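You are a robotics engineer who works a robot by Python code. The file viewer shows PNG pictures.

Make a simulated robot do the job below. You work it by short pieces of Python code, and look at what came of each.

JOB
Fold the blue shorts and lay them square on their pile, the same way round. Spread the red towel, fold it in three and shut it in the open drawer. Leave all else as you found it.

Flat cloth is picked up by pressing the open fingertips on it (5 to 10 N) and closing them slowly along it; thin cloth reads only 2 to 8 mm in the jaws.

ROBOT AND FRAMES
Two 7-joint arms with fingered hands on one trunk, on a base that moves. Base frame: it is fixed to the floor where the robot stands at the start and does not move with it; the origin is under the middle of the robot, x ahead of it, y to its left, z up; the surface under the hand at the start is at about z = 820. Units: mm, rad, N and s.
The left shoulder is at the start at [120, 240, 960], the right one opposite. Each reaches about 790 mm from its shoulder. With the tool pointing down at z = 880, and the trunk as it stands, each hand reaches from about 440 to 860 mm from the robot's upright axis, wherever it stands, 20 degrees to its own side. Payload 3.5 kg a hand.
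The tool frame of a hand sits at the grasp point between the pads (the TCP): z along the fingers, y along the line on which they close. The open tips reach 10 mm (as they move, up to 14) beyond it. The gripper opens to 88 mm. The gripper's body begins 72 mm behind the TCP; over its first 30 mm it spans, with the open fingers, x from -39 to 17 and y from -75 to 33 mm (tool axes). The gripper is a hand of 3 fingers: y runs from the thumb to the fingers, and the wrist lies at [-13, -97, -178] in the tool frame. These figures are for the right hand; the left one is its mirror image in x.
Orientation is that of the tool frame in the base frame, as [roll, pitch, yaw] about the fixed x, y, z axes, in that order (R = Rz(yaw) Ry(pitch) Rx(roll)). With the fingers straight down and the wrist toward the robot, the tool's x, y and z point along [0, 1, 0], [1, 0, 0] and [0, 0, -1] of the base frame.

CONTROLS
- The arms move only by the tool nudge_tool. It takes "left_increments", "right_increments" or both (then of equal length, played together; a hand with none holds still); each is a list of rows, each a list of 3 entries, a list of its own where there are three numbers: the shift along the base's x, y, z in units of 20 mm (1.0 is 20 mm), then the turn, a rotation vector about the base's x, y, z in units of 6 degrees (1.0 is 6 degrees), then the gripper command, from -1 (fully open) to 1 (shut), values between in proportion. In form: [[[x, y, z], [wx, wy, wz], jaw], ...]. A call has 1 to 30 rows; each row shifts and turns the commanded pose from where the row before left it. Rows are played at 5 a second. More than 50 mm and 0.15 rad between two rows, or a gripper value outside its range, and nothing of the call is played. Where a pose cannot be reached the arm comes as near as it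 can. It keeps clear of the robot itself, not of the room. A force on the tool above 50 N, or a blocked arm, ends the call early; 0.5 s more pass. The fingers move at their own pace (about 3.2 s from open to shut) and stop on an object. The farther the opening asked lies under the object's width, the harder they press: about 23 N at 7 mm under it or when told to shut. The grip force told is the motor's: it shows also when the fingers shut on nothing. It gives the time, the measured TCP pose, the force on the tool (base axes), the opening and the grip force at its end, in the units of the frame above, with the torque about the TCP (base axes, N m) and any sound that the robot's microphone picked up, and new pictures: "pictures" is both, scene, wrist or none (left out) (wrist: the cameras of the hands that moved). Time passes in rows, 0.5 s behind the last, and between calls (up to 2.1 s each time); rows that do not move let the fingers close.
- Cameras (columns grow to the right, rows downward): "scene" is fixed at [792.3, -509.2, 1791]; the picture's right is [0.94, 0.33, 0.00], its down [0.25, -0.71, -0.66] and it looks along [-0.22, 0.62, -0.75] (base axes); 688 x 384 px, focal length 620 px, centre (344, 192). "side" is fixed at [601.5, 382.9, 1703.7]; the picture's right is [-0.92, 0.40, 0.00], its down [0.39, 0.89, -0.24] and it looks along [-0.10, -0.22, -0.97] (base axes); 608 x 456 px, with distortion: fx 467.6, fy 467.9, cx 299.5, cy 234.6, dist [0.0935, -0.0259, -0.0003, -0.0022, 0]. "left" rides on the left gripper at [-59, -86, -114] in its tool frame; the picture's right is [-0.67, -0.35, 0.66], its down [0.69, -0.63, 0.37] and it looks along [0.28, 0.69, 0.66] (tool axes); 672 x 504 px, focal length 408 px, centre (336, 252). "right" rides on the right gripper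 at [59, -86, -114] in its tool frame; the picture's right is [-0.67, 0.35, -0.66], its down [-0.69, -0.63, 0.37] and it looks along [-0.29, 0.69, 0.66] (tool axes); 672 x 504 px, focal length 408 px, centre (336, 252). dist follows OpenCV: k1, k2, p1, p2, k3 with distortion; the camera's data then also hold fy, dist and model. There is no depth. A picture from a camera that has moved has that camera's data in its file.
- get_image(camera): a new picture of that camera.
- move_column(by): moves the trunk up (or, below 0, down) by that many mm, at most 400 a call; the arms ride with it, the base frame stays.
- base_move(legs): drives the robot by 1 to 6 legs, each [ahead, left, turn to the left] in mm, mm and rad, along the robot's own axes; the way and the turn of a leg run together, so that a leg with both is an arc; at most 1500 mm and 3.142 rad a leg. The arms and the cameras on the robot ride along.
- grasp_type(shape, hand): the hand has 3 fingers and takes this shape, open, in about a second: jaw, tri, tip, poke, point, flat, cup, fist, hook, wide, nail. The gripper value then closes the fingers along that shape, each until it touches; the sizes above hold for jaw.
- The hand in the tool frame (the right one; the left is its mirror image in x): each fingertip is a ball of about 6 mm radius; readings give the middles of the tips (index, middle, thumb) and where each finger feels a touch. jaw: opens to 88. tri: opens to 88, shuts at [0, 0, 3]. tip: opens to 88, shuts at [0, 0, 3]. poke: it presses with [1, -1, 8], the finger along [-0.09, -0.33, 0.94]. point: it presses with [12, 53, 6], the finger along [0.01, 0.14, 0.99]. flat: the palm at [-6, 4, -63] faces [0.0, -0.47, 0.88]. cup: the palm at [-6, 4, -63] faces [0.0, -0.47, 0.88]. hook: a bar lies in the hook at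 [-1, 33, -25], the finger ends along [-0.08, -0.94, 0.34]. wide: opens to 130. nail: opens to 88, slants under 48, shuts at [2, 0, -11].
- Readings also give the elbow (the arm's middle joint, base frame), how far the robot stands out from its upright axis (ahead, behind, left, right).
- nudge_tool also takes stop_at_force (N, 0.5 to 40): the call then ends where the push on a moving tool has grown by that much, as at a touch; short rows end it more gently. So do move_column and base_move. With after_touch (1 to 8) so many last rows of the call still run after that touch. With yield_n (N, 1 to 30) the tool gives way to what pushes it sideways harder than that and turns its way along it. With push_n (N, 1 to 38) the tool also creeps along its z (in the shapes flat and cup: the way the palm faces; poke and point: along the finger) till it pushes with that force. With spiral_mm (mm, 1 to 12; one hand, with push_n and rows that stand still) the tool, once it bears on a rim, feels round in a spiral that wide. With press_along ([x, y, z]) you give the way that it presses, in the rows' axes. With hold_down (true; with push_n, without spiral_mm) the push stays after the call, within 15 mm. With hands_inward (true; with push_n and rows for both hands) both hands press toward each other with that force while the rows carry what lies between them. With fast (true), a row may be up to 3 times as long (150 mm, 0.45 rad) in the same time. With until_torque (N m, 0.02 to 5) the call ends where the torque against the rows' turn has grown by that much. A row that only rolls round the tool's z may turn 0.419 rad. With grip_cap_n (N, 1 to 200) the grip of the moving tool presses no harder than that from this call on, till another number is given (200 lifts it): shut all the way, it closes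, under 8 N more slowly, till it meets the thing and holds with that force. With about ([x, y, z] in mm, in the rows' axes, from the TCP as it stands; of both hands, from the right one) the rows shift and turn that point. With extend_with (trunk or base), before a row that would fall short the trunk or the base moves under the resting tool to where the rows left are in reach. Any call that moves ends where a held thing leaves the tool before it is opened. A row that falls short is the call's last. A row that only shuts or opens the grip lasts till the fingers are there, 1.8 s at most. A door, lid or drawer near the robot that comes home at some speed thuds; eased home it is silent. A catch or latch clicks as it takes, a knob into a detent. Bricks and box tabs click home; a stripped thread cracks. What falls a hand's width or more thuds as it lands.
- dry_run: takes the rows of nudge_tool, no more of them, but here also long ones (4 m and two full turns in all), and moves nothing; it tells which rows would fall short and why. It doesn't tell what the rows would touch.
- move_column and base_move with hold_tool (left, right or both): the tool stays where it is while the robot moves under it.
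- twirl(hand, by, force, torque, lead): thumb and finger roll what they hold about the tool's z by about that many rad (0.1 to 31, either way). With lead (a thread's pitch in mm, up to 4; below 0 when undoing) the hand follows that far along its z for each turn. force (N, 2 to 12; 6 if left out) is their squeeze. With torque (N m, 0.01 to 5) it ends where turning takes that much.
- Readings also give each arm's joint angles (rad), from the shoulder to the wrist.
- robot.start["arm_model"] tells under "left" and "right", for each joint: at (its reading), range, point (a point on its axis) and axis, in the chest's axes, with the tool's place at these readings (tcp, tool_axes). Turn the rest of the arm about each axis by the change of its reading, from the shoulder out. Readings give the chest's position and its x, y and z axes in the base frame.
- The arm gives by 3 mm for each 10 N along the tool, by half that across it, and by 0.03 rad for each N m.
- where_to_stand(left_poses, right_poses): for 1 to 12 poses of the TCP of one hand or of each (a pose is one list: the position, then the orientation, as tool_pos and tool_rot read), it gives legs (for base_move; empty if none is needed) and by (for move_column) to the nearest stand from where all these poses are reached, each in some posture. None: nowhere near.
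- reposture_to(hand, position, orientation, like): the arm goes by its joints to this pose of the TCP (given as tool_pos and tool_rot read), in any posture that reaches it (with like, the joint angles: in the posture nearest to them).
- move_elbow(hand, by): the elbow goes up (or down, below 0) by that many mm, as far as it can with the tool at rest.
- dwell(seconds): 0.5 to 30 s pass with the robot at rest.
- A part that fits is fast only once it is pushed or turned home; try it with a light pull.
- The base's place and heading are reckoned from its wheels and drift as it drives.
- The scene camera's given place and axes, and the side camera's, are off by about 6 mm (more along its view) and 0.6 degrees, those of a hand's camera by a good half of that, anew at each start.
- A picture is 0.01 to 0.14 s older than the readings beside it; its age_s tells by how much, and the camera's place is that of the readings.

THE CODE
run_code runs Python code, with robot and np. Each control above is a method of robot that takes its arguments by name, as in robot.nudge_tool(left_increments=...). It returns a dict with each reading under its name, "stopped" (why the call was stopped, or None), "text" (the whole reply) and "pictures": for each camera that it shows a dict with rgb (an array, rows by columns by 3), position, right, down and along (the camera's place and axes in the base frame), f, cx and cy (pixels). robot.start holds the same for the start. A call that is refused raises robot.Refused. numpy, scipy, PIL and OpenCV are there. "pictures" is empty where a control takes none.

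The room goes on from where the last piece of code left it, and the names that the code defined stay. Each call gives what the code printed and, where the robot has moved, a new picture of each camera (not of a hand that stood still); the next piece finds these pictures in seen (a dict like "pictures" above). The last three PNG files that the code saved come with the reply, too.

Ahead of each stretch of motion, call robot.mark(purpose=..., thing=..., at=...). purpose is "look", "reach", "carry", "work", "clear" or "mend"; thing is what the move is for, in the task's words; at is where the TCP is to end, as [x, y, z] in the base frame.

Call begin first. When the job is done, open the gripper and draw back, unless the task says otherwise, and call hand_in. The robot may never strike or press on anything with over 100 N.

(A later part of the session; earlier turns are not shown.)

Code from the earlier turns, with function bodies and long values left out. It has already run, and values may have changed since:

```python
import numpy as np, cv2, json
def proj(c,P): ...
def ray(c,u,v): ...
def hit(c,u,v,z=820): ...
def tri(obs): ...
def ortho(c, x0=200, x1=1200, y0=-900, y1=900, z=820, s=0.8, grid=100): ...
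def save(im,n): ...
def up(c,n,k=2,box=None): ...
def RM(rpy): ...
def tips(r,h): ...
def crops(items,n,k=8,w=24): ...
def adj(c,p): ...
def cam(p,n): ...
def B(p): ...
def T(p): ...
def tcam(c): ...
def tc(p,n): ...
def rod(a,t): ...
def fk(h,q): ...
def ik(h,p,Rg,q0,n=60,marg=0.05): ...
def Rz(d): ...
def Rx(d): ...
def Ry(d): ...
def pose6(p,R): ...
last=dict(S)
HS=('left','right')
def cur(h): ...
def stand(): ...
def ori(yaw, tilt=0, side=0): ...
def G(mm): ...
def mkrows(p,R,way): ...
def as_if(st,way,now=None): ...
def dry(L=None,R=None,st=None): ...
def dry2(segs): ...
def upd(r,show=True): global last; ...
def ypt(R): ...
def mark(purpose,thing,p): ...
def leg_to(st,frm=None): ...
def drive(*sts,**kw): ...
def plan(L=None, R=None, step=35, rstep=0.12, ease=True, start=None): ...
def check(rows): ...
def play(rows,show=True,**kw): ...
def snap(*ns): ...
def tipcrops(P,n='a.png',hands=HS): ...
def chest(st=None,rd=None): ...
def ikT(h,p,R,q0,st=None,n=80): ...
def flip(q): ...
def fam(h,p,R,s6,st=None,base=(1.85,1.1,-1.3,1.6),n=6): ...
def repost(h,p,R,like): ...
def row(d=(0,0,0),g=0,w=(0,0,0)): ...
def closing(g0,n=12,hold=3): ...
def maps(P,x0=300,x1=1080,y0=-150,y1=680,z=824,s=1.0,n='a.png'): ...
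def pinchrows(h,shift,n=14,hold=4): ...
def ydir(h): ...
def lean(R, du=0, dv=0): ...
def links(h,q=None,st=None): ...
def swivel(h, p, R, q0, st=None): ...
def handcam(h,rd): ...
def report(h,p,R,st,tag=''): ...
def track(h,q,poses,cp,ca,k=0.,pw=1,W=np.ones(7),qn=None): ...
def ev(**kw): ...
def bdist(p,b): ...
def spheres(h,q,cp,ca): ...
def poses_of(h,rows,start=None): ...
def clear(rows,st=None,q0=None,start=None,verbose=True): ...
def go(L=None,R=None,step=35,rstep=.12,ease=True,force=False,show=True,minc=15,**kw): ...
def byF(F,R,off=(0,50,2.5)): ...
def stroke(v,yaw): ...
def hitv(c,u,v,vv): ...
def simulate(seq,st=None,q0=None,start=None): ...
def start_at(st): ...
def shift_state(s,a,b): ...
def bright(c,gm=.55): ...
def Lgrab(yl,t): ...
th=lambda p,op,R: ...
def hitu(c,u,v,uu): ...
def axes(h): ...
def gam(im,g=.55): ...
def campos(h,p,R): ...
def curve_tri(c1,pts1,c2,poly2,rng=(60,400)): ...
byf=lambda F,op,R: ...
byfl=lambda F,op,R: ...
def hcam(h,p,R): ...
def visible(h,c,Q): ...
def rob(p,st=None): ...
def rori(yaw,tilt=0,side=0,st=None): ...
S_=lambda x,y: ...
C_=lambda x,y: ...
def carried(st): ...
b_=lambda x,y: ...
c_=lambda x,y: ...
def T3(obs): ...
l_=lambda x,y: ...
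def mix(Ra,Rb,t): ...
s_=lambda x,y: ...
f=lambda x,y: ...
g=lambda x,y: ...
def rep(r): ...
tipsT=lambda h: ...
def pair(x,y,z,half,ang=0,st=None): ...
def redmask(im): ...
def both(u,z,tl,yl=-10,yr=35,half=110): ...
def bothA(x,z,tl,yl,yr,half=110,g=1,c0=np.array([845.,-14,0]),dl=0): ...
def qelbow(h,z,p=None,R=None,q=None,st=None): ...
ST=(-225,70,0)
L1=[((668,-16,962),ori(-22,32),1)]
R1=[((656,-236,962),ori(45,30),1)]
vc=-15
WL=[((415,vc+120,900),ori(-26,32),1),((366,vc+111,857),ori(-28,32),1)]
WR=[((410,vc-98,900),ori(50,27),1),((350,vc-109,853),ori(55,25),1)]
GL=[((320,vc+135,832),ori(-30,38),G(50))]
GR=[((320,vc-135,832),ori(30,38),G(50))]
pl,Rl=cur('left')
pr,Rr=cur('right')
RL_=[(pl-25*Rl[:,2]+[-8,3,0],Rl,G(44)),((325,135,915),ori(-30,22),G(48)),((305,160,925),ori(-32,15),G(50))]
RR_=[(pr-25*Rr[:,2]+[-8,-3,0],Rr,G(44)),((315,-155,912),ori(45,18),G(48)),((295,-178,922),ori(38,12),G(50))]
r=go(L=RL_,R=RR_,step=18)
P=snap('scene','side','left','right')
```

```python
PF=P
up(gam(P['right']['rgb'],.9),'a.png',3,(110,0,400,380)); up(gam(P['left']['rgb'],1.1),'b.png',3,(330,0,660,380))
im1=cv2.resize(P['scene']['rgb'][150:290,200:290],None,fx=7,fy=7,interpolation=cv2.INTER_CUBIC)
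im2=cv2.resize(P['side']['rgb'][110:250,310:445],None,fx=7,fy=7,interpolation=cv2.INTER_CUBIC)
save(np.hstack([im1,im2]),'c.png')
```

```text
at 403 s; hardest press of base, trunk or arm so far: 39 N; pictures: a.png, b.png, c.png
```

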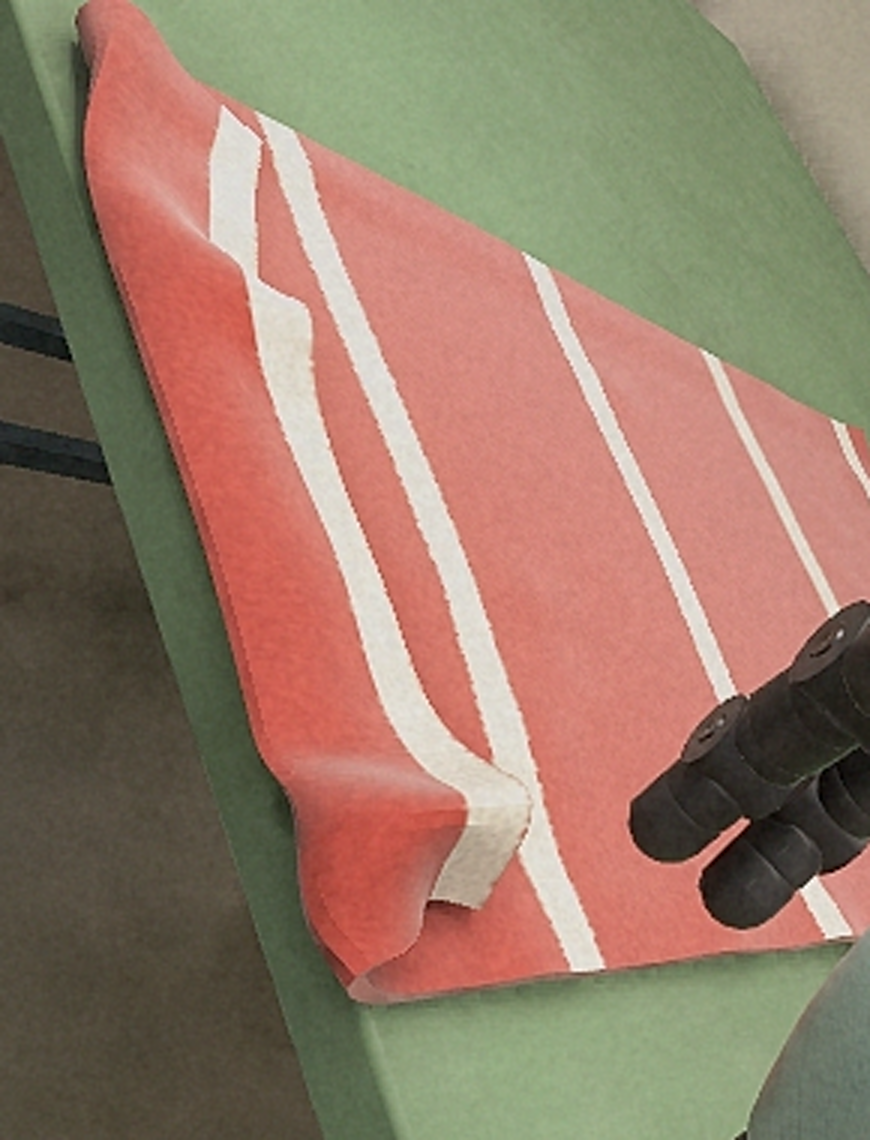

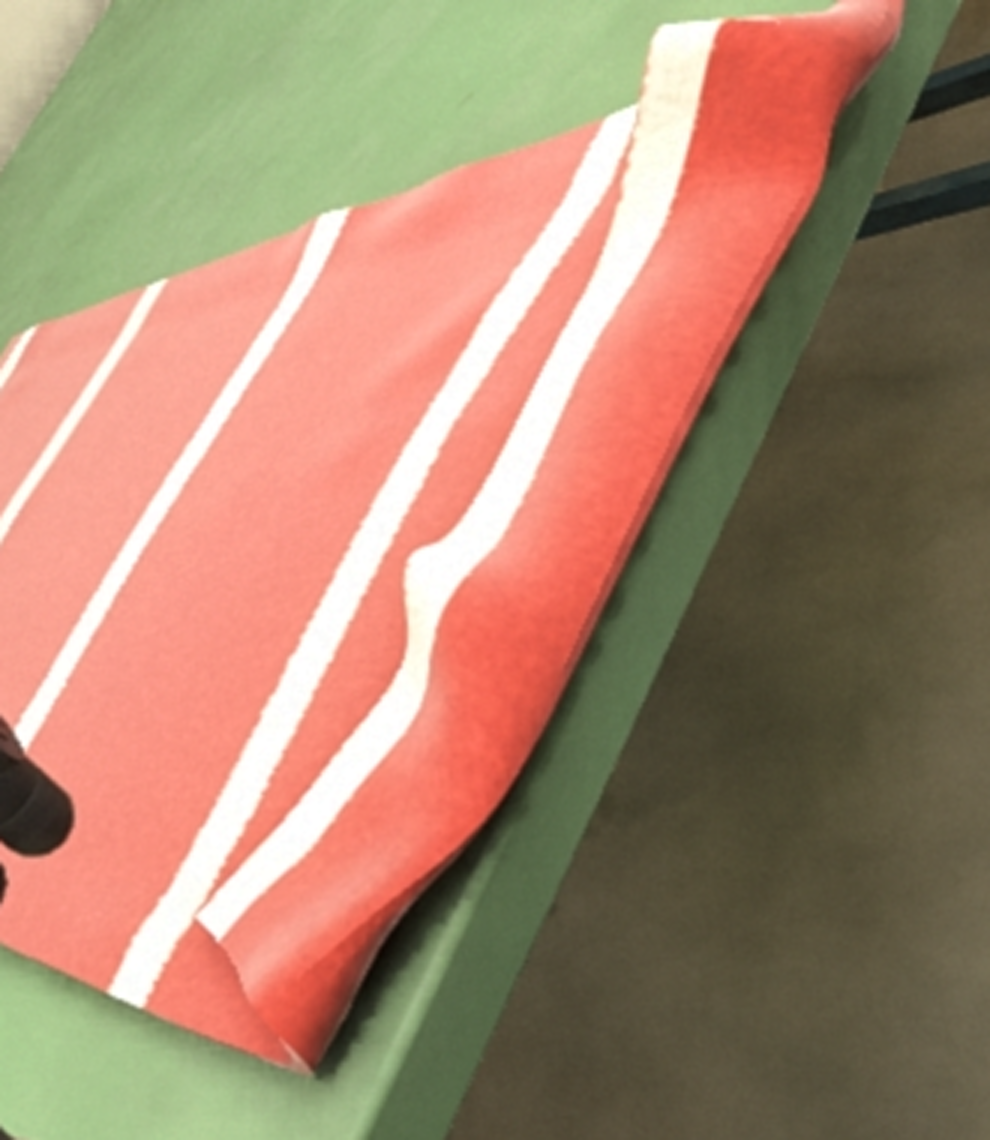

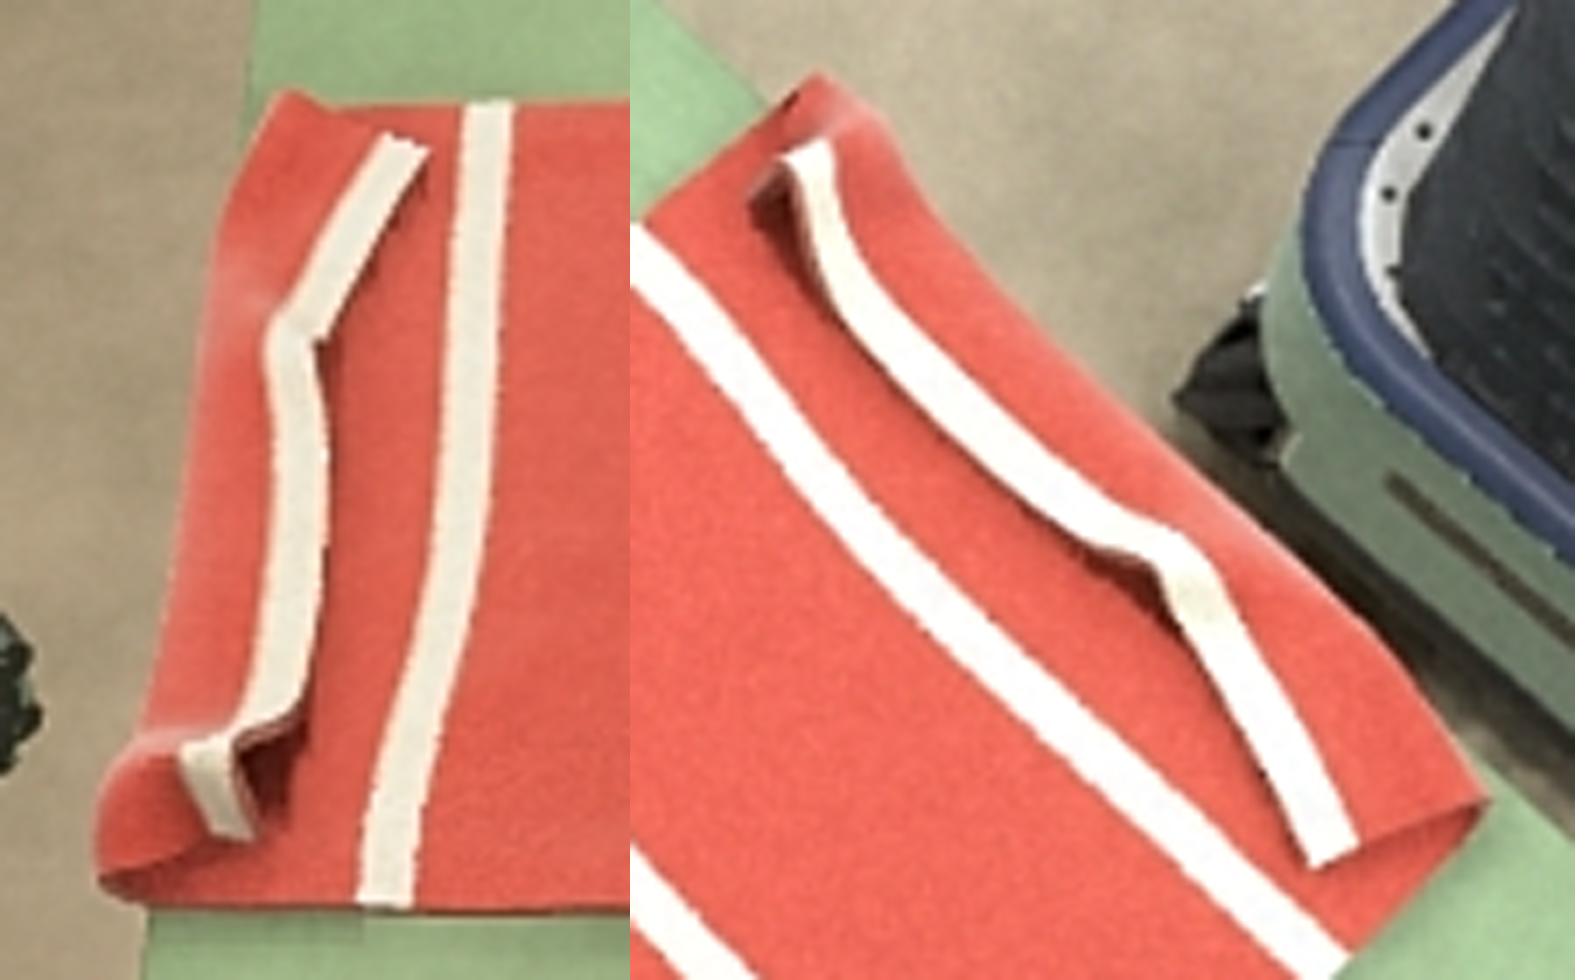

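```python
S=tc(P,'scene'); D_=tc(P,'side'); Lc=tc(P,'left'); Rc=tc(P,'right')
fR=lambda x,y:(Rc,110+(x-1)/3,(y-1)/3); fL=lambda x,y:(Lc,330+(x-1)/3,(y-1)/3)
fS=lambda x,y:(S,200+(x-3)/7,150+(y-3)/7); fD=lambda x,y:(D_,310+(x-633)/7,110+(y-3)/7)
print('fixed: C tip',T3([fS(430,152),fD(1312,868)]),'C stripe in',T3([fS(390,133),fD(1358,845)]))
print('bump',T3([fS(320,340),fD(1160,572)]),'ridge top edge',T3([fS(228,738),fD(785,158)]),'D tip',T3([fS(255,840),fD(748,200)]))
print('loop L',T3([fS(283,92),fD(1488,798)]),'loop R',T3([fS(100,878),fD(818,72)]))
print('s4 L',hit(*fS(488,100),824).round(),'s4 R',hit(*fS(385,905),824).round())
print('told: C tip',T3([fR(263,137),fL(197,915)]),'C stripe in',T3([fR(222,105),fL(220,940)]))
print('ridge top',T3([fR(525,790),fL(660,27)]),'ridge top in',T3([fR(465,800),fL(720,20)]),'bump',T3([fR(305,305),fL(410,555)]))
print('s4 L',hit(*fL(128,1000),824).round(),hit(*fR(275,120),824).round(),'s4 R',hit(*fR(587,970),824).round(),hit(*fL(625,110),824).round())
print('D tip',hit(*fR(478,908),828).round(),'loopL',hit(*fL(315,1075),830).round(),'loop R',hit(*fR(352,998),830).round())
print('table edge',[hit(*a,819).round() for a in (fL(465,905),fL(358,1130),fR(360,1020),fR(398,1130))])
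print('far',hit(*fL(0,337),824).round(),hit(Lc,339,110,824).round(),hit(Rc,391,141,824).round())
```

```text
fixed: C tip (array([403., 129., 831.]), array([0.7, 0.7])) C stripe in (array([391., 133., 836.]), array([0.8, 0.8]))
bump (array([377.,  43., 846.]), array([1.6, 1.6])) ridge top edge (array([ 368., -110.,  866.]), array([0.3, 0.3])) D tip (array([ 371., -118.,  831.]), array([0.5, 0.5]))
loop L (array([358., 148., 839.]), array([1.1, 1.1])) loop R (array([ 332., -131.,  835.]), array([0.5, 0.5]))
s4 L [419. 156. 824.] s4 R [ 405. -135.  824.]
told: C tip (array([407., 121., 831.]), array([1.1, 1.1])) C stripe in (array([393., 126., 832.]), array([0.9, 0.9]))
ridge top (array([ 370., -117.,  856.]), array([0.2, 0.2])) ridge top in (array([ 357., -116.,  852.]), array([0.6, 0.6])) bump (array([377.,  31., 846.]), array([0.1, 0.1]))
s4 L [422. 145. 824.] [426. 147. 824.] s4 R [ 404. -151.  824.] [ 407. -143.  824.]
D tip [ 373. -132.  828.] loopL [352. 146. 830.] loop R [ 329. -147.  830.]
table edge [array([345., 101., 819.]), array([346., 151., 819.]), array([ 339., -149.,  819.]), array([ 338., -172.,  819.])]
far [ 804. -175.  824.] [ 766. -168.  824.] [808. 126. 824.]
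at 403 s; hardest press of base, trunk or arm so far: 39 N; pictures: none, as the robot has not moved
```

```python
op=62; Rl=ori(-18,0); Rr=ori(15,0)
eL=byfl((396,30,834),op,Rl); eR=byf((391,-110,834),op,Rr); print(eL,eR)
WL=[(eL+[-8,12,48],Rl,G(op)),(eL,Rl,G(op))]; WR=[(eR+[-8,-8,48],Rr,G(op)),(eR,Rr,G(op))]
simulate([('enter',WL,WR)]); print(check(plan(WL,WR)))
print(campos('left',eL,Rl).round(),campos('right',eR,Rr).round())
mark('reach','red towel',eR)
r=go(L=WL,R=WR,step=22)
print(tipsT('left').round(),tipsT('right').round())
P=snap('scene','side','left','right')
```

```text
[360.19287491  39.53151576 837.        ] [ 354.74310634 -117.64445302  837.        ]
enter
  clr left (105, 'cuff', 'table', 7) elbow end [ 206.  361. 1012.] q [1.77, 0.64, -1.25, 1.71, 1.42, -1.57, 1.66] margin 0.28 err 0
  clr right (107, 'cuff', 'table', 7) elbow end [ 103. -391.  985.] q [1.3, 1.24, -0.84, 2.04, 1.47, -1.47, 1.29] margin 0.33 err 0
(True, 'every row is in reach')
[260.  10. 951.] [256. -83. 951.]
t 405.2 stopped: None stand [-2.187e+02  7.370e+01  2.000e-01] chest [-168.4, 13.9, 1016.7]
   left [359.5  39.6 836.7] z [ 0.  0. -1.] y [ 0.95 -0.31 -0.  ] F [ 0.8 -0.6 -1.1] gap 63.0 grip 0.1 q [1.78, 0.64, -1.25, 1.73, 1.42, -1.58, 1.68]
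   right [ 354.8 -118.   837. ] z [-0.  0. -1.] y [ 0.97  0.26 -0.  ] F [ 0.3  1.2 -0.4] gap 61.2 grip 0.2 q [1.31, 1.25, -0.85, 2.05, 1.47, -1.47, 1.3]
[[393.  24. 833.]
 [398.  37. 832.]
 [324.  50. 834.]] [[ 389. -104.  833.]
 [ 394. -117.  834.]
 [ 318. -128.  834.]]
at 405 s; hardest press of base, trunk or arm so far: 39 N; pictures: scene, right, left, side
```

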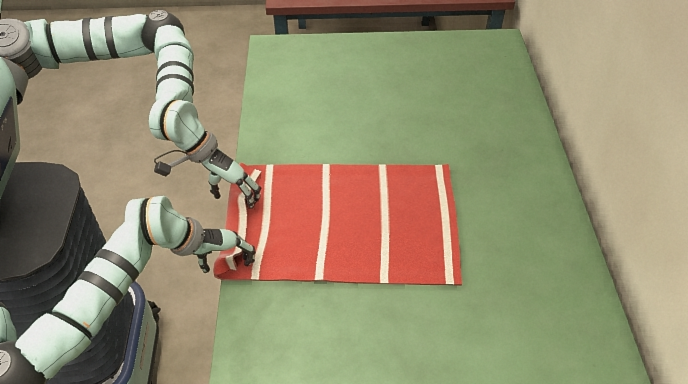

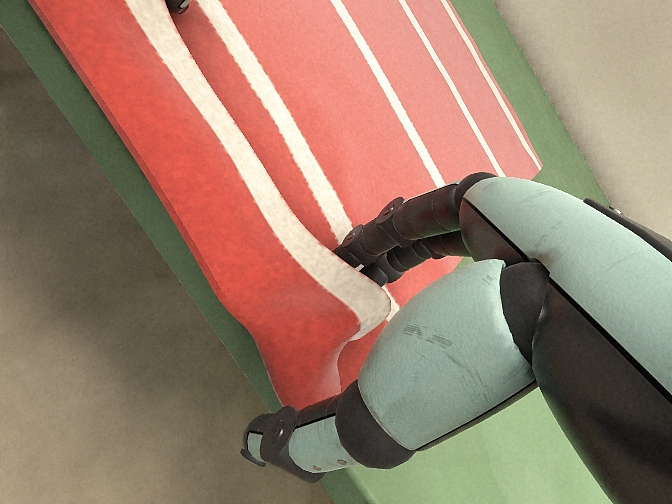

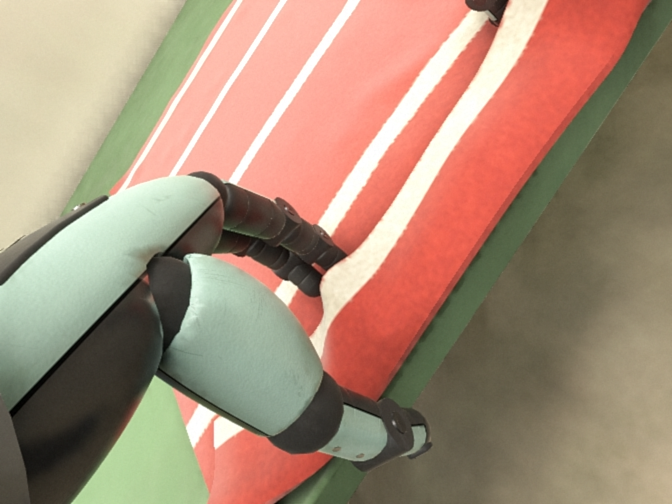

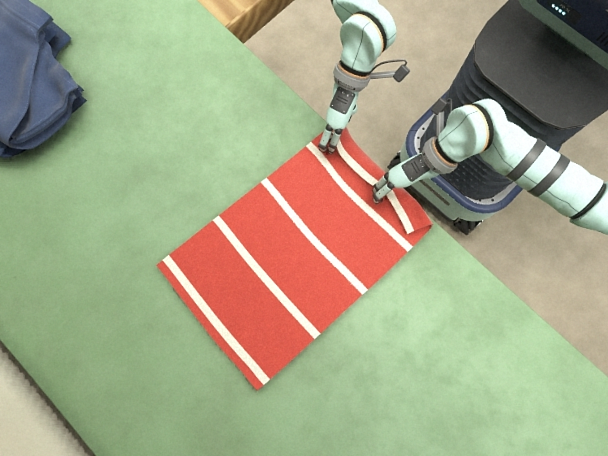

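```python
WL=[(byfl((373,32,834),op,Rl),Rl,G(op)),(byfl((355,50,843),op,Rl),Rl,G(op))]
WR=[(byf((368,-110,834),op,Rr),Rr,G(op)),(byf((349,-114,844),op,Rr),Rr,G(op))]
mark('mend','red towel',WR[-1][0])
r=go(L=WL,R=WR,step=7)
print(tipsT('left').round(),tipsT('right').round())
P=snap('scene','side','left','right')
im1=cv2.resize(P['scene']['rgb'][150:290,180:290],None,fx=6,fy=6,interpolation=cv2.INTER_CUBIC)
im2=cv2.resize(P['side']['rgb'][110:250,310:445],None,fx=6,fy=6,interpolation=cv2.INTER_CUBIC)
save(np.hstack([im1,im2]),'c.png')
```

```text
t 407.6 stopped: None stand [-2.188e+02  7.370e+01  2.000e-01] chest [-168.6, 13.8, 1016.7]
   left [319.5  59.5 845.9] z [ 0.  0. -1.] y [ 0.95 -0.31  0.  ] F [-1.2 -0.1  0.3] gap 63.0 grip 0.0 q [1.78, 0.74, -1.26, 1.93, 1.46, -1.66, 1.82]
   right [ 313.  -121.9  847.5] z [-0. -0. -1.] y [ 0.96  0.26 -0.  ] F [0.2 1.2 0.6] gap 61.2 grip 0.0 q [1.29, 1.35, -0.83, 2.22, 1.5, -1.49, 1.39]
[[353.  43. 842.]
 [357.  57. 842.]
 [284.  70. 843.]] [[ 347. -107.  844.]
 [ 352. -121.  845.]
 [ 277. -132.  844.]]
at 408 s; hardest press of base, trunk or arm so far: 39 N; pictures: scene, right, left, side, c.png
```

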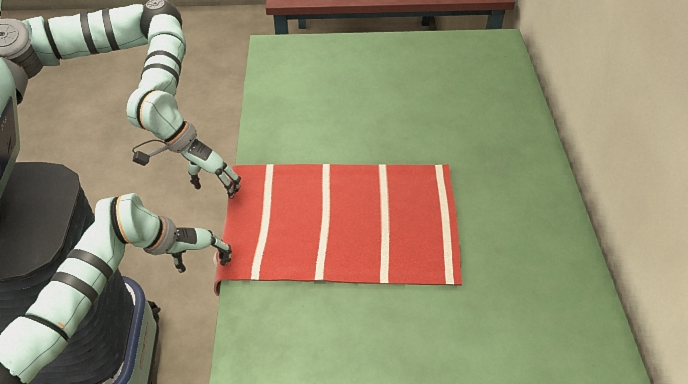

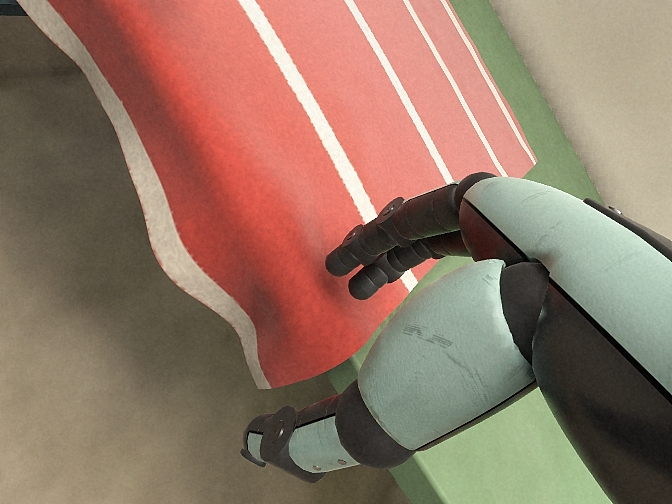

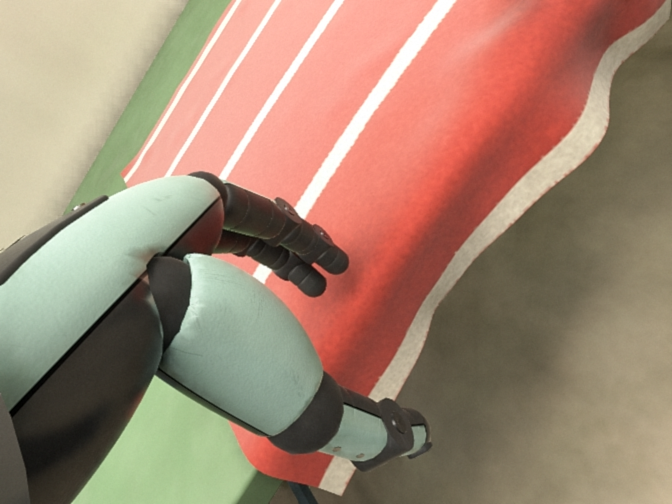

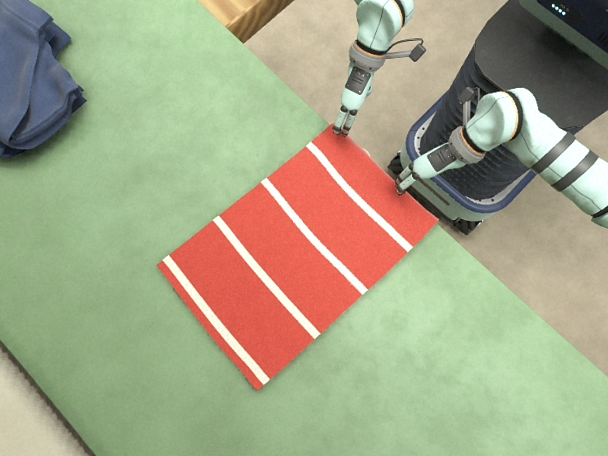

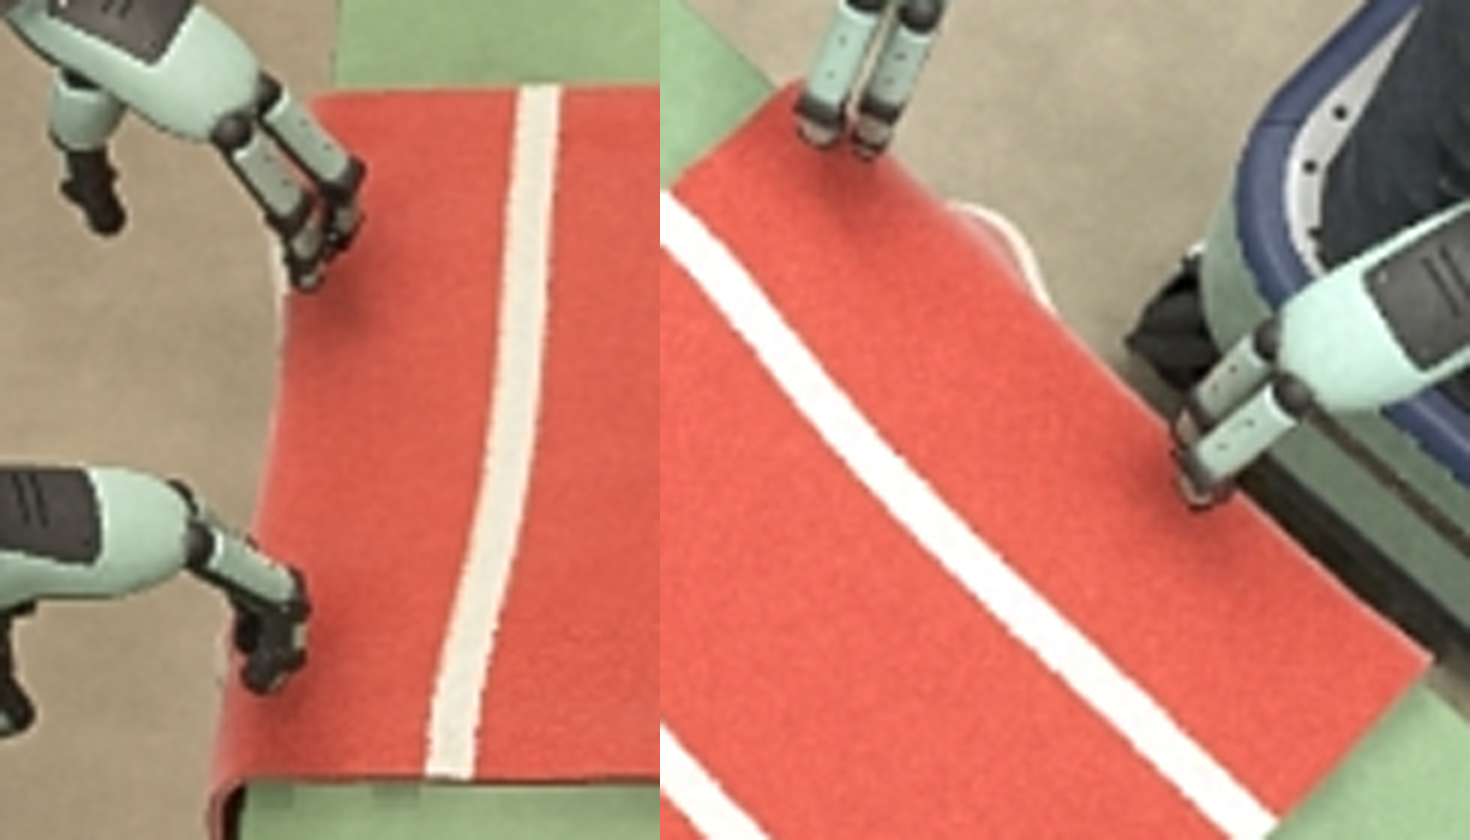

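```python
ST=(32,35,0); op=32
Rl=ori(-8,0); Rr=ori(2,0)
fL_=byfl((803,108,830),op,Rl); fR_=byf((784,-152,830),op,Rr); print(fL_,fR_)
hL=[(fL_+[0,0,32],Rl,G(op))]; hR=[(fR_+[0,0,32],Rr,G(op))]
aL=as_if(ST,hL); aR=as_if(ST,hR); print(aL[0][0],aR[0][0])
pl,pr=cur('left')[0],cur('right')[0]
aL=[((pl+aL[0][0])/2+[-20,0,25],mix(cur('left')[1],aL[0][1],.5),G(46))]+aL; aR=[((pr+aR[0][0])/2+[-20,0,25],mix(cur('right')[1],aR[0][1],.5),G(46))]+aR
q,s=simulate([('out',aL,aR)]); print(check(plan(aL,aR)))
s0={'left':hL[0][:2],'right':hR[0][:2]}
seq=[('down',[(fL_,Rl,1)],[(fR_,Rr,1)]),
('pull',[((812,108,850),ori(-8,15),1)],[((812,-152,850),ori(2,15),1)]),
('up',[((790,108,930),ori(-8,15),1),((715,110,985),ori(-10,10),1)],[((790,-150,930),ori(4,15),1),((715,-148,985),ori(8,10),1)])]
simulate(seq,st=ST,q0=q,start=s0);
```

```text
[780.93575629 109.08127208 833.        ] [ 761.94360281 -150.76900727  833.        ]
[529.86151838 150.863332   865.        ] [ 511.93946523 -109.06294522  865.        ]
out
  clr left (129, 'cuff', 'table', 8) elbow end [ 208.  350. 1016.] q [1.79, 0.61, -1.13, 0.99, 1.47, -1.36, 1.06] margin 0.61 err 0
  clr right (129, 'cuff', 'table', 8) elbow end [ 184. -287.  990.] q [1.58, 0.86, -0.91, 1.27, 1.42, -1.51, 1.13] margin 0.34 err 0
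(True, 'every row is in reach')
down
  clr left (97, 'cuff', 'table', 2) elbow end [ 459.  310. 1000.] q [1.74, 0.59, -1.14, 1.0, 1.41, -1.3, 1.07] margin 0.96 err 0
  clr right (94, 'elbow', 'table', 2) elbow end [ 431. -328.  974.] q [1.53, 0.84, -0.92, 1.27, 1.36, -1.44, 1.12] margin 1.23 err 0
pull
  clr left (92, 'cam', 'table', 4) elbow end [456. 325. 993.] q [1.7, 0.64, -1.16, 1.09, 1.09, -1.08, 1.17] margin 0.98 err 0
  clr right (85, 'elbow', 'table', 4) elbow end [ 432. -323.  965.] q [1.51, 0.82, -0.91, 1.22, 1.05, -1.16, 1.09] margin 1.18 err 0
up
  clr left (104, 'cam', 'table', 0) elbow end [ 439.  375. 1068.] q [1.88, 0.87, -1.07, 1.52, 1.51, -1.56, 1.37] margin 1.00 err 0
  clr right (91, 'elbow', 'table', 0) elbow end [ 408. -371. 1035.] q [1.66, 1.06, -0.81, 1.6, 1.53, -1.6, 1.21] margin 0.91 err 0
at 409 s; hardest press of base, trunk or arm so far: 39 N; pictures: scene, side
```

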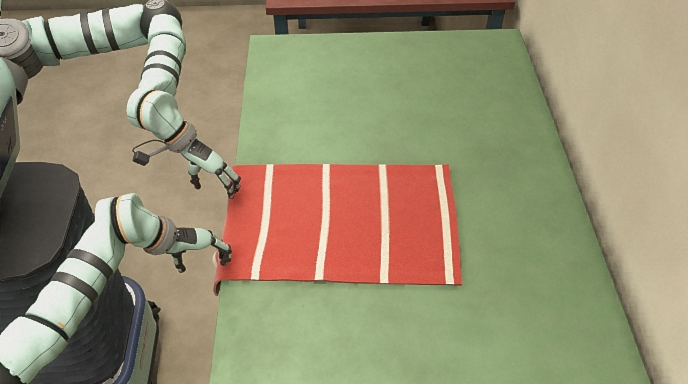

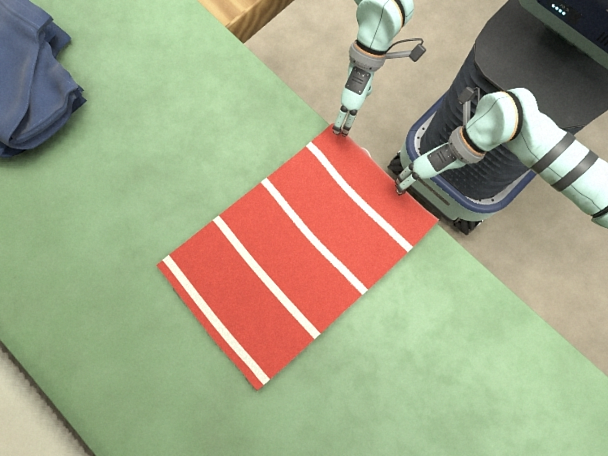

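```python
for u0 in (5,-5):
    ST=(u0,20,0); print(ST)
    aL=as_if(ST,hL); aR=as_if(ST,hR)
    aL=[((pl+aL[0][0])/2+[-20,0,25],mix(cur('left')[1],aL[0][1],.5),G(46))]+aL; aR=[((pr+aR[0][0])/2+[-20,0,25],mix(cur('right')[1],aR[0][1],.5),G(46))]+aR
    q,s=simulate([('out',aL,aR)]); print(check(plan(aL,aR)))
    seq=[('down',[(fL_,Rl,1)],[(fR_,Rr,1)]),
    ('pull',[((812,108,850),ori(-8,20),1)],[((812,-152,850),ori(2,20),1)]),
    ('fold',[((780,108,925),ori(-8,15),1),((670,110,985),ori(-10,8),1),((570,112,920),ori(-10,0),1),((535,114,845),ori(-10,0),1)],[((780,-150,925),ori(4,15),1),((670,-148,985),ori(8,8),1),((570,-146,920),ori(8,0),1),((535,-144,845),ori(8,0),1)]),
    ('sweep',[((470,114,841),ori(-10,0),0)],[((470,-144,841),ori(8,0),0)])]
    simulate(seq,st=ST,q0=q,start=s0);
```

```text
(5, 20, 0)
out
  clr left (129, 'cuff', 'table', 9) elbow end [ 210.  327. 1018.] q [1.81, 0.53, -1.1, 0.76, 1.49, -1.29, 0.88] margin 0.61 err 0
  clr right (129, 'cuff', 'table', 9) elbow end [ 198. -252.  993.] q [1.64, 0.75, -0.91, 1.06, 1.4, -1.46, 1.03] margin 0.34 err 0
(True, 'every row is in reach')
down
  clr left (97, 'cuff', 'table', 2) elbow end [ 435.  272. 1001.] q [1.76, 0.52, -1.11, 0.77, 1.44, -1.23, 0.87] margin 0.73 err 0
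  clr right (97, 'cuff', 'table', 2) elbow end [ 418. -309.  977.] q [1.59, 0.73, -0.93, 1.07, 1.34, -1.39, 1.03] margin 1.03 err 0
pull
  clr left (82, 'cam', 'table', 4) elbow end [429. 308. 988.] q [1.69, 0.62, -1.17, 1.0, 0.99, -0.92, 1.12] margin 0.77 err 0
  clr right (82, 'cam', 'table', 4) elbow end [ 413. -315.  963.] q [1.54, 0.74, -0.94, 1.1, 0.92, -1.03, 1.08] margin 1.04 err 0
fold
  clr left (98, 'cam', 'table', 0) elbow end [ 382.  424. 1030.] q [1.68, 1.07, -1.22, 2.16, 1.47, -1.65, 1.86] margin 0.35 err 0
  clr right (91, 'elbow', 'table', 0) elbow end [ 337. -437.  999.] q [1.41, 1.23, -0.94, 2.22, 1.48, -1.68, 1.7] margin 0.29 err 0
sweep
  clr left (105, 'cuff', 'table', 3) elbow end [ 378.  430. 1038.] q [1.71, 1.1, -1.26, 2.4, 1.5, -1.78, 2.11] margin 0.12 err 0
  clr right (105, 'cuff', 'table', 3) elbow end [ 321. -452. 1009.] q [1.39, 1.31, -0.96, 2.47, 1.5, -1.75, 1.91] margin 0.04 err 0
(-5, 20, 0)
out
  clr left (129, 'cuff', 'table', 9) elbow end [ 211.  308. 1020.] q [1.83, 0.48, -1.09, 0.63, 1.49, -1.26, 0.79] margin 0.59 err 0
  clr right (129, 'cuff', 'table', 9) elbow end [ 201. -241.  996.] q [1.66, 0.71, -0.91, 0.98, 1.39, -1.43, 0.98] margin 0.34 err 0
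(True, 'every row is in reach')
down
  clr left (97, 'cuff', 'table', 2) elbow end [ 425.  254. 1003.] q [1.78, 0.47, -1.1, 0.63, 1.45, -1.2, 0.79] margin 0.60 err 0
  clr right (97, 'cuff', 'table', 2) elbow end [ 412. -298.  979.] q [1.61, 0.7, -0.92, 0.98, 1.34, -1.37, 0.97] margin 0.95 err 0
pull
  clr left (82, 'cam', 'table', 4) elbow end [421. 296. 991.] q [1.71, 0.59, -1.18, 0.91, 1.02, -0.87, 1.06] margin 0.64 err 0
  clr right (82, 'cam', 'table', 4) elbow end [ 407. -305.  966.] q [1.56, 0.71, -0.94, 1.02, 0.93, -0.99, 1.03] margin 0.96 err 0
fold
  clr left (98, 'cam', 'table', 0) elbow end [ 374.  422. 1029.] q [1.68, 1.06, -1.22, 2.12, 1.46, -1.63, 1.82] margin 0.39 err 0
  clr right (94, 'elbow', 'table', 0) elbow end [ 330. -434.  997.] q [1.41, 1.21, -0.94, 2.18, 1.48, -1.67, 1.67] margin 0.33 err 0
sweep
  clr left (105, 'cuff', 'table', 3) elbow end [ 368.  430. 1038.] q [1.7, 1.1, -1.26, 2.36, 1.49, -1.75, 2.07] margin 0.15 err 0
  clr right (105, 'cuff', 'table', 3) elbow end [ 313. -450. 1007.] q [1.39, 1.3, -0.95, 2.43, 1.5, -1.74, 1.87] margin 0.08 err 0
at 409 s; hardest press of base, trunk or arm so far: 39 N; pictures: scene, side
```

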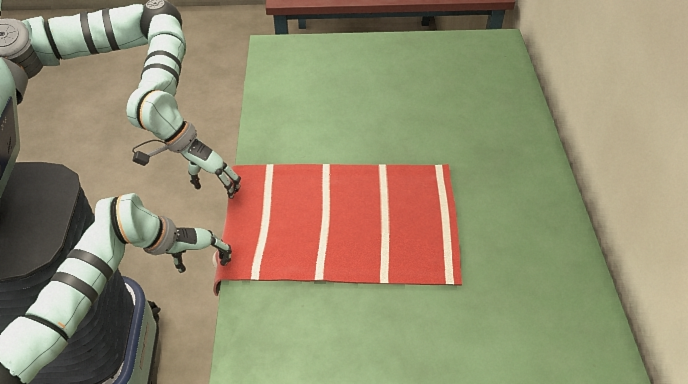

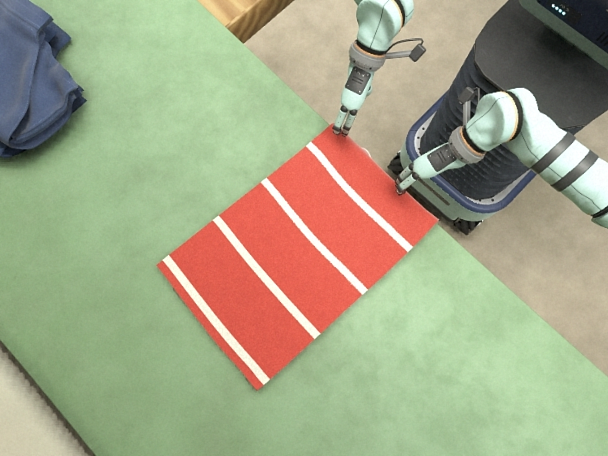

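```python
ST=(-5,20,0)
mark('reach','red towel',fR_)
r=go(L=aL,R=aR,step=30,show=False)
if not r['stopped']: r=drive(ST)
P=snap('scene','side','left','right')
print(tipsT('left').round(),tipsT('right').round())
save(np.hstack([ortho(tc(P,'left'),700,860,20,180,824,5,20),ortho(tc(P,'right'),690,850,-230,-70,824,5,20)]),'a.png')
```

```text
t 414.4 stopped: None stand [-6.2 22.3 -0.1] chest [49.0, 42.4, 1016.8]
   left [780.9 111.5 865.5] z [-0.  0. -1.] y [ 0.99 -0.14 -0.  ] F [ 0.1 -0.1 -1.5] gap 32.2 grip 0.1 q [1.83, 0.48, -1.08, 0.63, 1.49, -1.27, 0.79]
   right [ 761.6 -148.1  865.2] z [ 0.  0. -1.] y [1.   0.04 0.  ] F [ 1.1  0.2 -0.8] gap 33.2 grip 0.0 q [1.66, 0.72, -0.91, 1.0, 1.39, -1.44, 0.99]
[[802. 104. 862.]
 [804. 117. 863.]
 [757. 114. 862.]] [[ 783. -142.  863.]
 [ 783. -156.  862.]
 [ 739. -149.  862.]]
at 414 s; hardest press of base, trunk or arm so far: 39 N; pictures: scene, right, left, side, a.png
```

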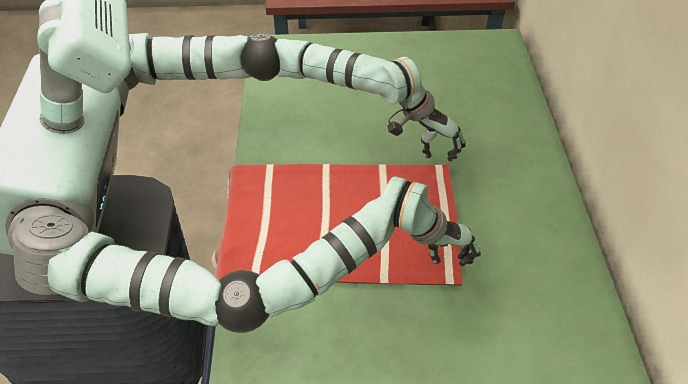

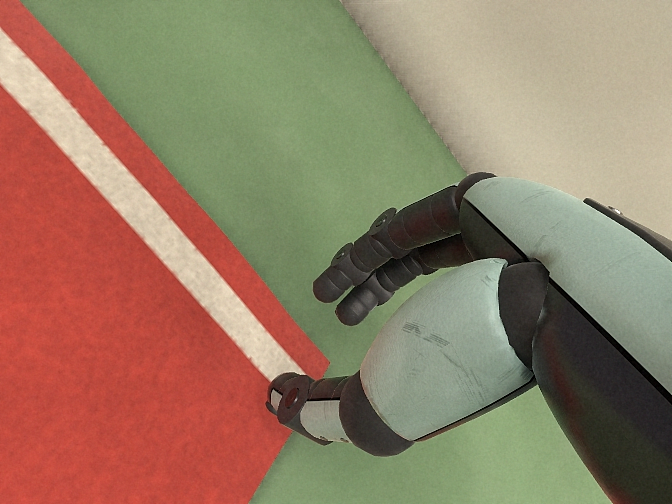

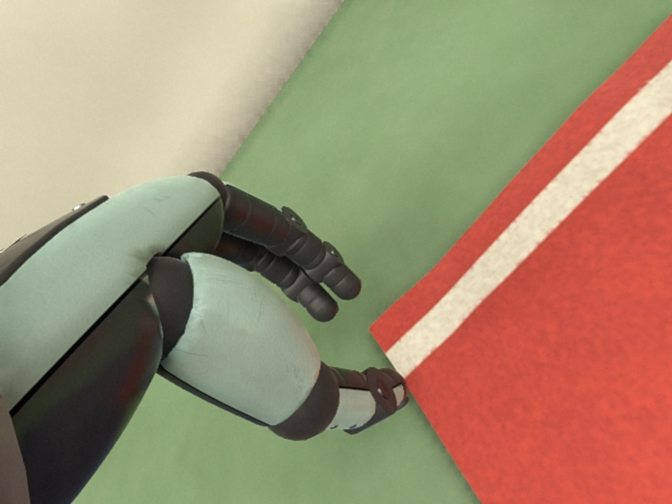

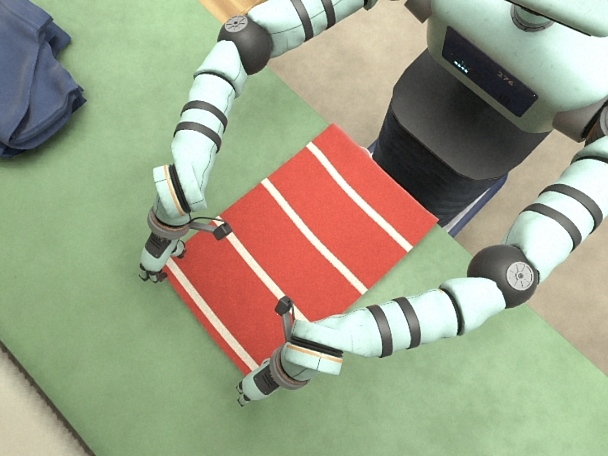

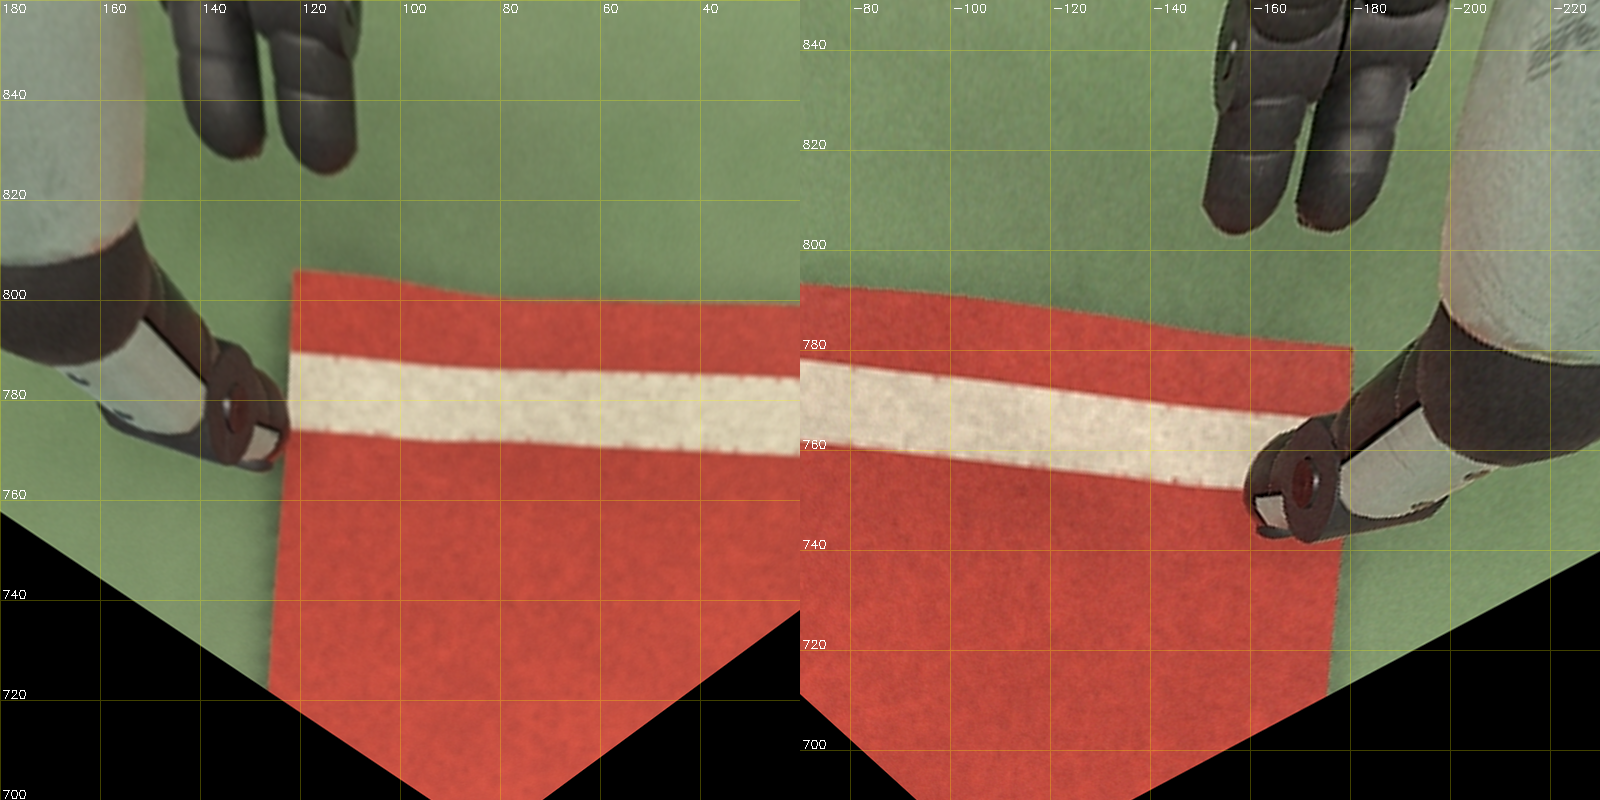

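```python
op=33; Rl=ori(-5,0); Rr=ori(-3,0)
fL_=byfl((799,102,830),op,Rl); fR_=byf((778,-161,830),op,Rr); print(fL_,fR_)
mark('reach','red towel',fR_)
r=go(L=[(fL_+[0,0,6],Rl,G(op))],R=[(fR_+[0,0,6],Rr,G(op))],step=12,show=False)
r=play({h:[row(g=G(op))]*4 for h in HS},push_n=8); print(tipsT('left').round(1),tipsT('right').round(1))
r=play({h:pinchrows(h,-11*ydir(h),n=10,hold=3) for h in HS},push_n=8)
P=snap('scene','side','left','right')
save(np.hstack([cv2.resize(P['left']['rgb'][230:480,260:560],None,fx=2.6,fy=2.6,interpolation=cv2.INTER_CUBIC),cv2.resize(P['right']['rgb'][230:480,112:412],None,fx=2.6,fy=2.6,interpolation=cv2.INTER_CUBIC)]),'a.png')
```

```text
[776.41130781 101.96861482 833.        ] [ 755.63550738 -157.82518192  833.        ]
t 417.0 stopped: None stand [-6.3 22.3 -0.1] chest [46.6, 41.3, 1017.3]
   left [775.4 101.7 830.6] z [ 0. -0. -1.] y [ 1.   -0.09  0.  ] F [ 0.9 -2.5 10.2] gap 31.9 grip 0.0 q [1.78, 0.45, -1.11, 0.67, 1.41, -1.22, 0.9]
   right [ 754.8 -158.4  833. ] z [ 0.  0. -1.] y [ 1.   -0.05  0.  ] F [ 1.6  1.2 11. ] gap 33.2 grip 0.1 q [1.59, 0.73, -0.93, 1.05, 1.31, -1.42, 1.12]
[[796.4  95.7 826.9]
 [798.2 108.8 828.1]
 [754.  104.2 828.7]] [[ 776.9 -154.4  830.4]
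 [ 775.5 -168.3  829.5]
 [ 732.1 -156.9  830.2]]
t 420.1 stopped: None stand [-6.3 22.3 -0.1] chest [47.1, 42.3, 1016.9]
   left [764.2 104.7 829.6] z [ 0.01 -0.   -1.  ] y [ 1.   -0.08  0.01] F [2.2 0.  8.1] gap 7.2 grip 22.9 q [1.75, 0.52, -1.12, 0.82, 1.39, -1.27, 1.0]
   right [ 745.4 -155.9  832. ] z [ 0.  0. -1.] y [ 1.   -0.05  0.  ] F [3.2 2.3 7.4] gap 7.7 grip 23.0 q [1.57, 0.76, -0.93, 1.13, 1.31, -1.44, 1.17]
at 420 s; hardest press of base, trunk or arm so far: 39 N; pictures: scene, right, left, side, a.png
```

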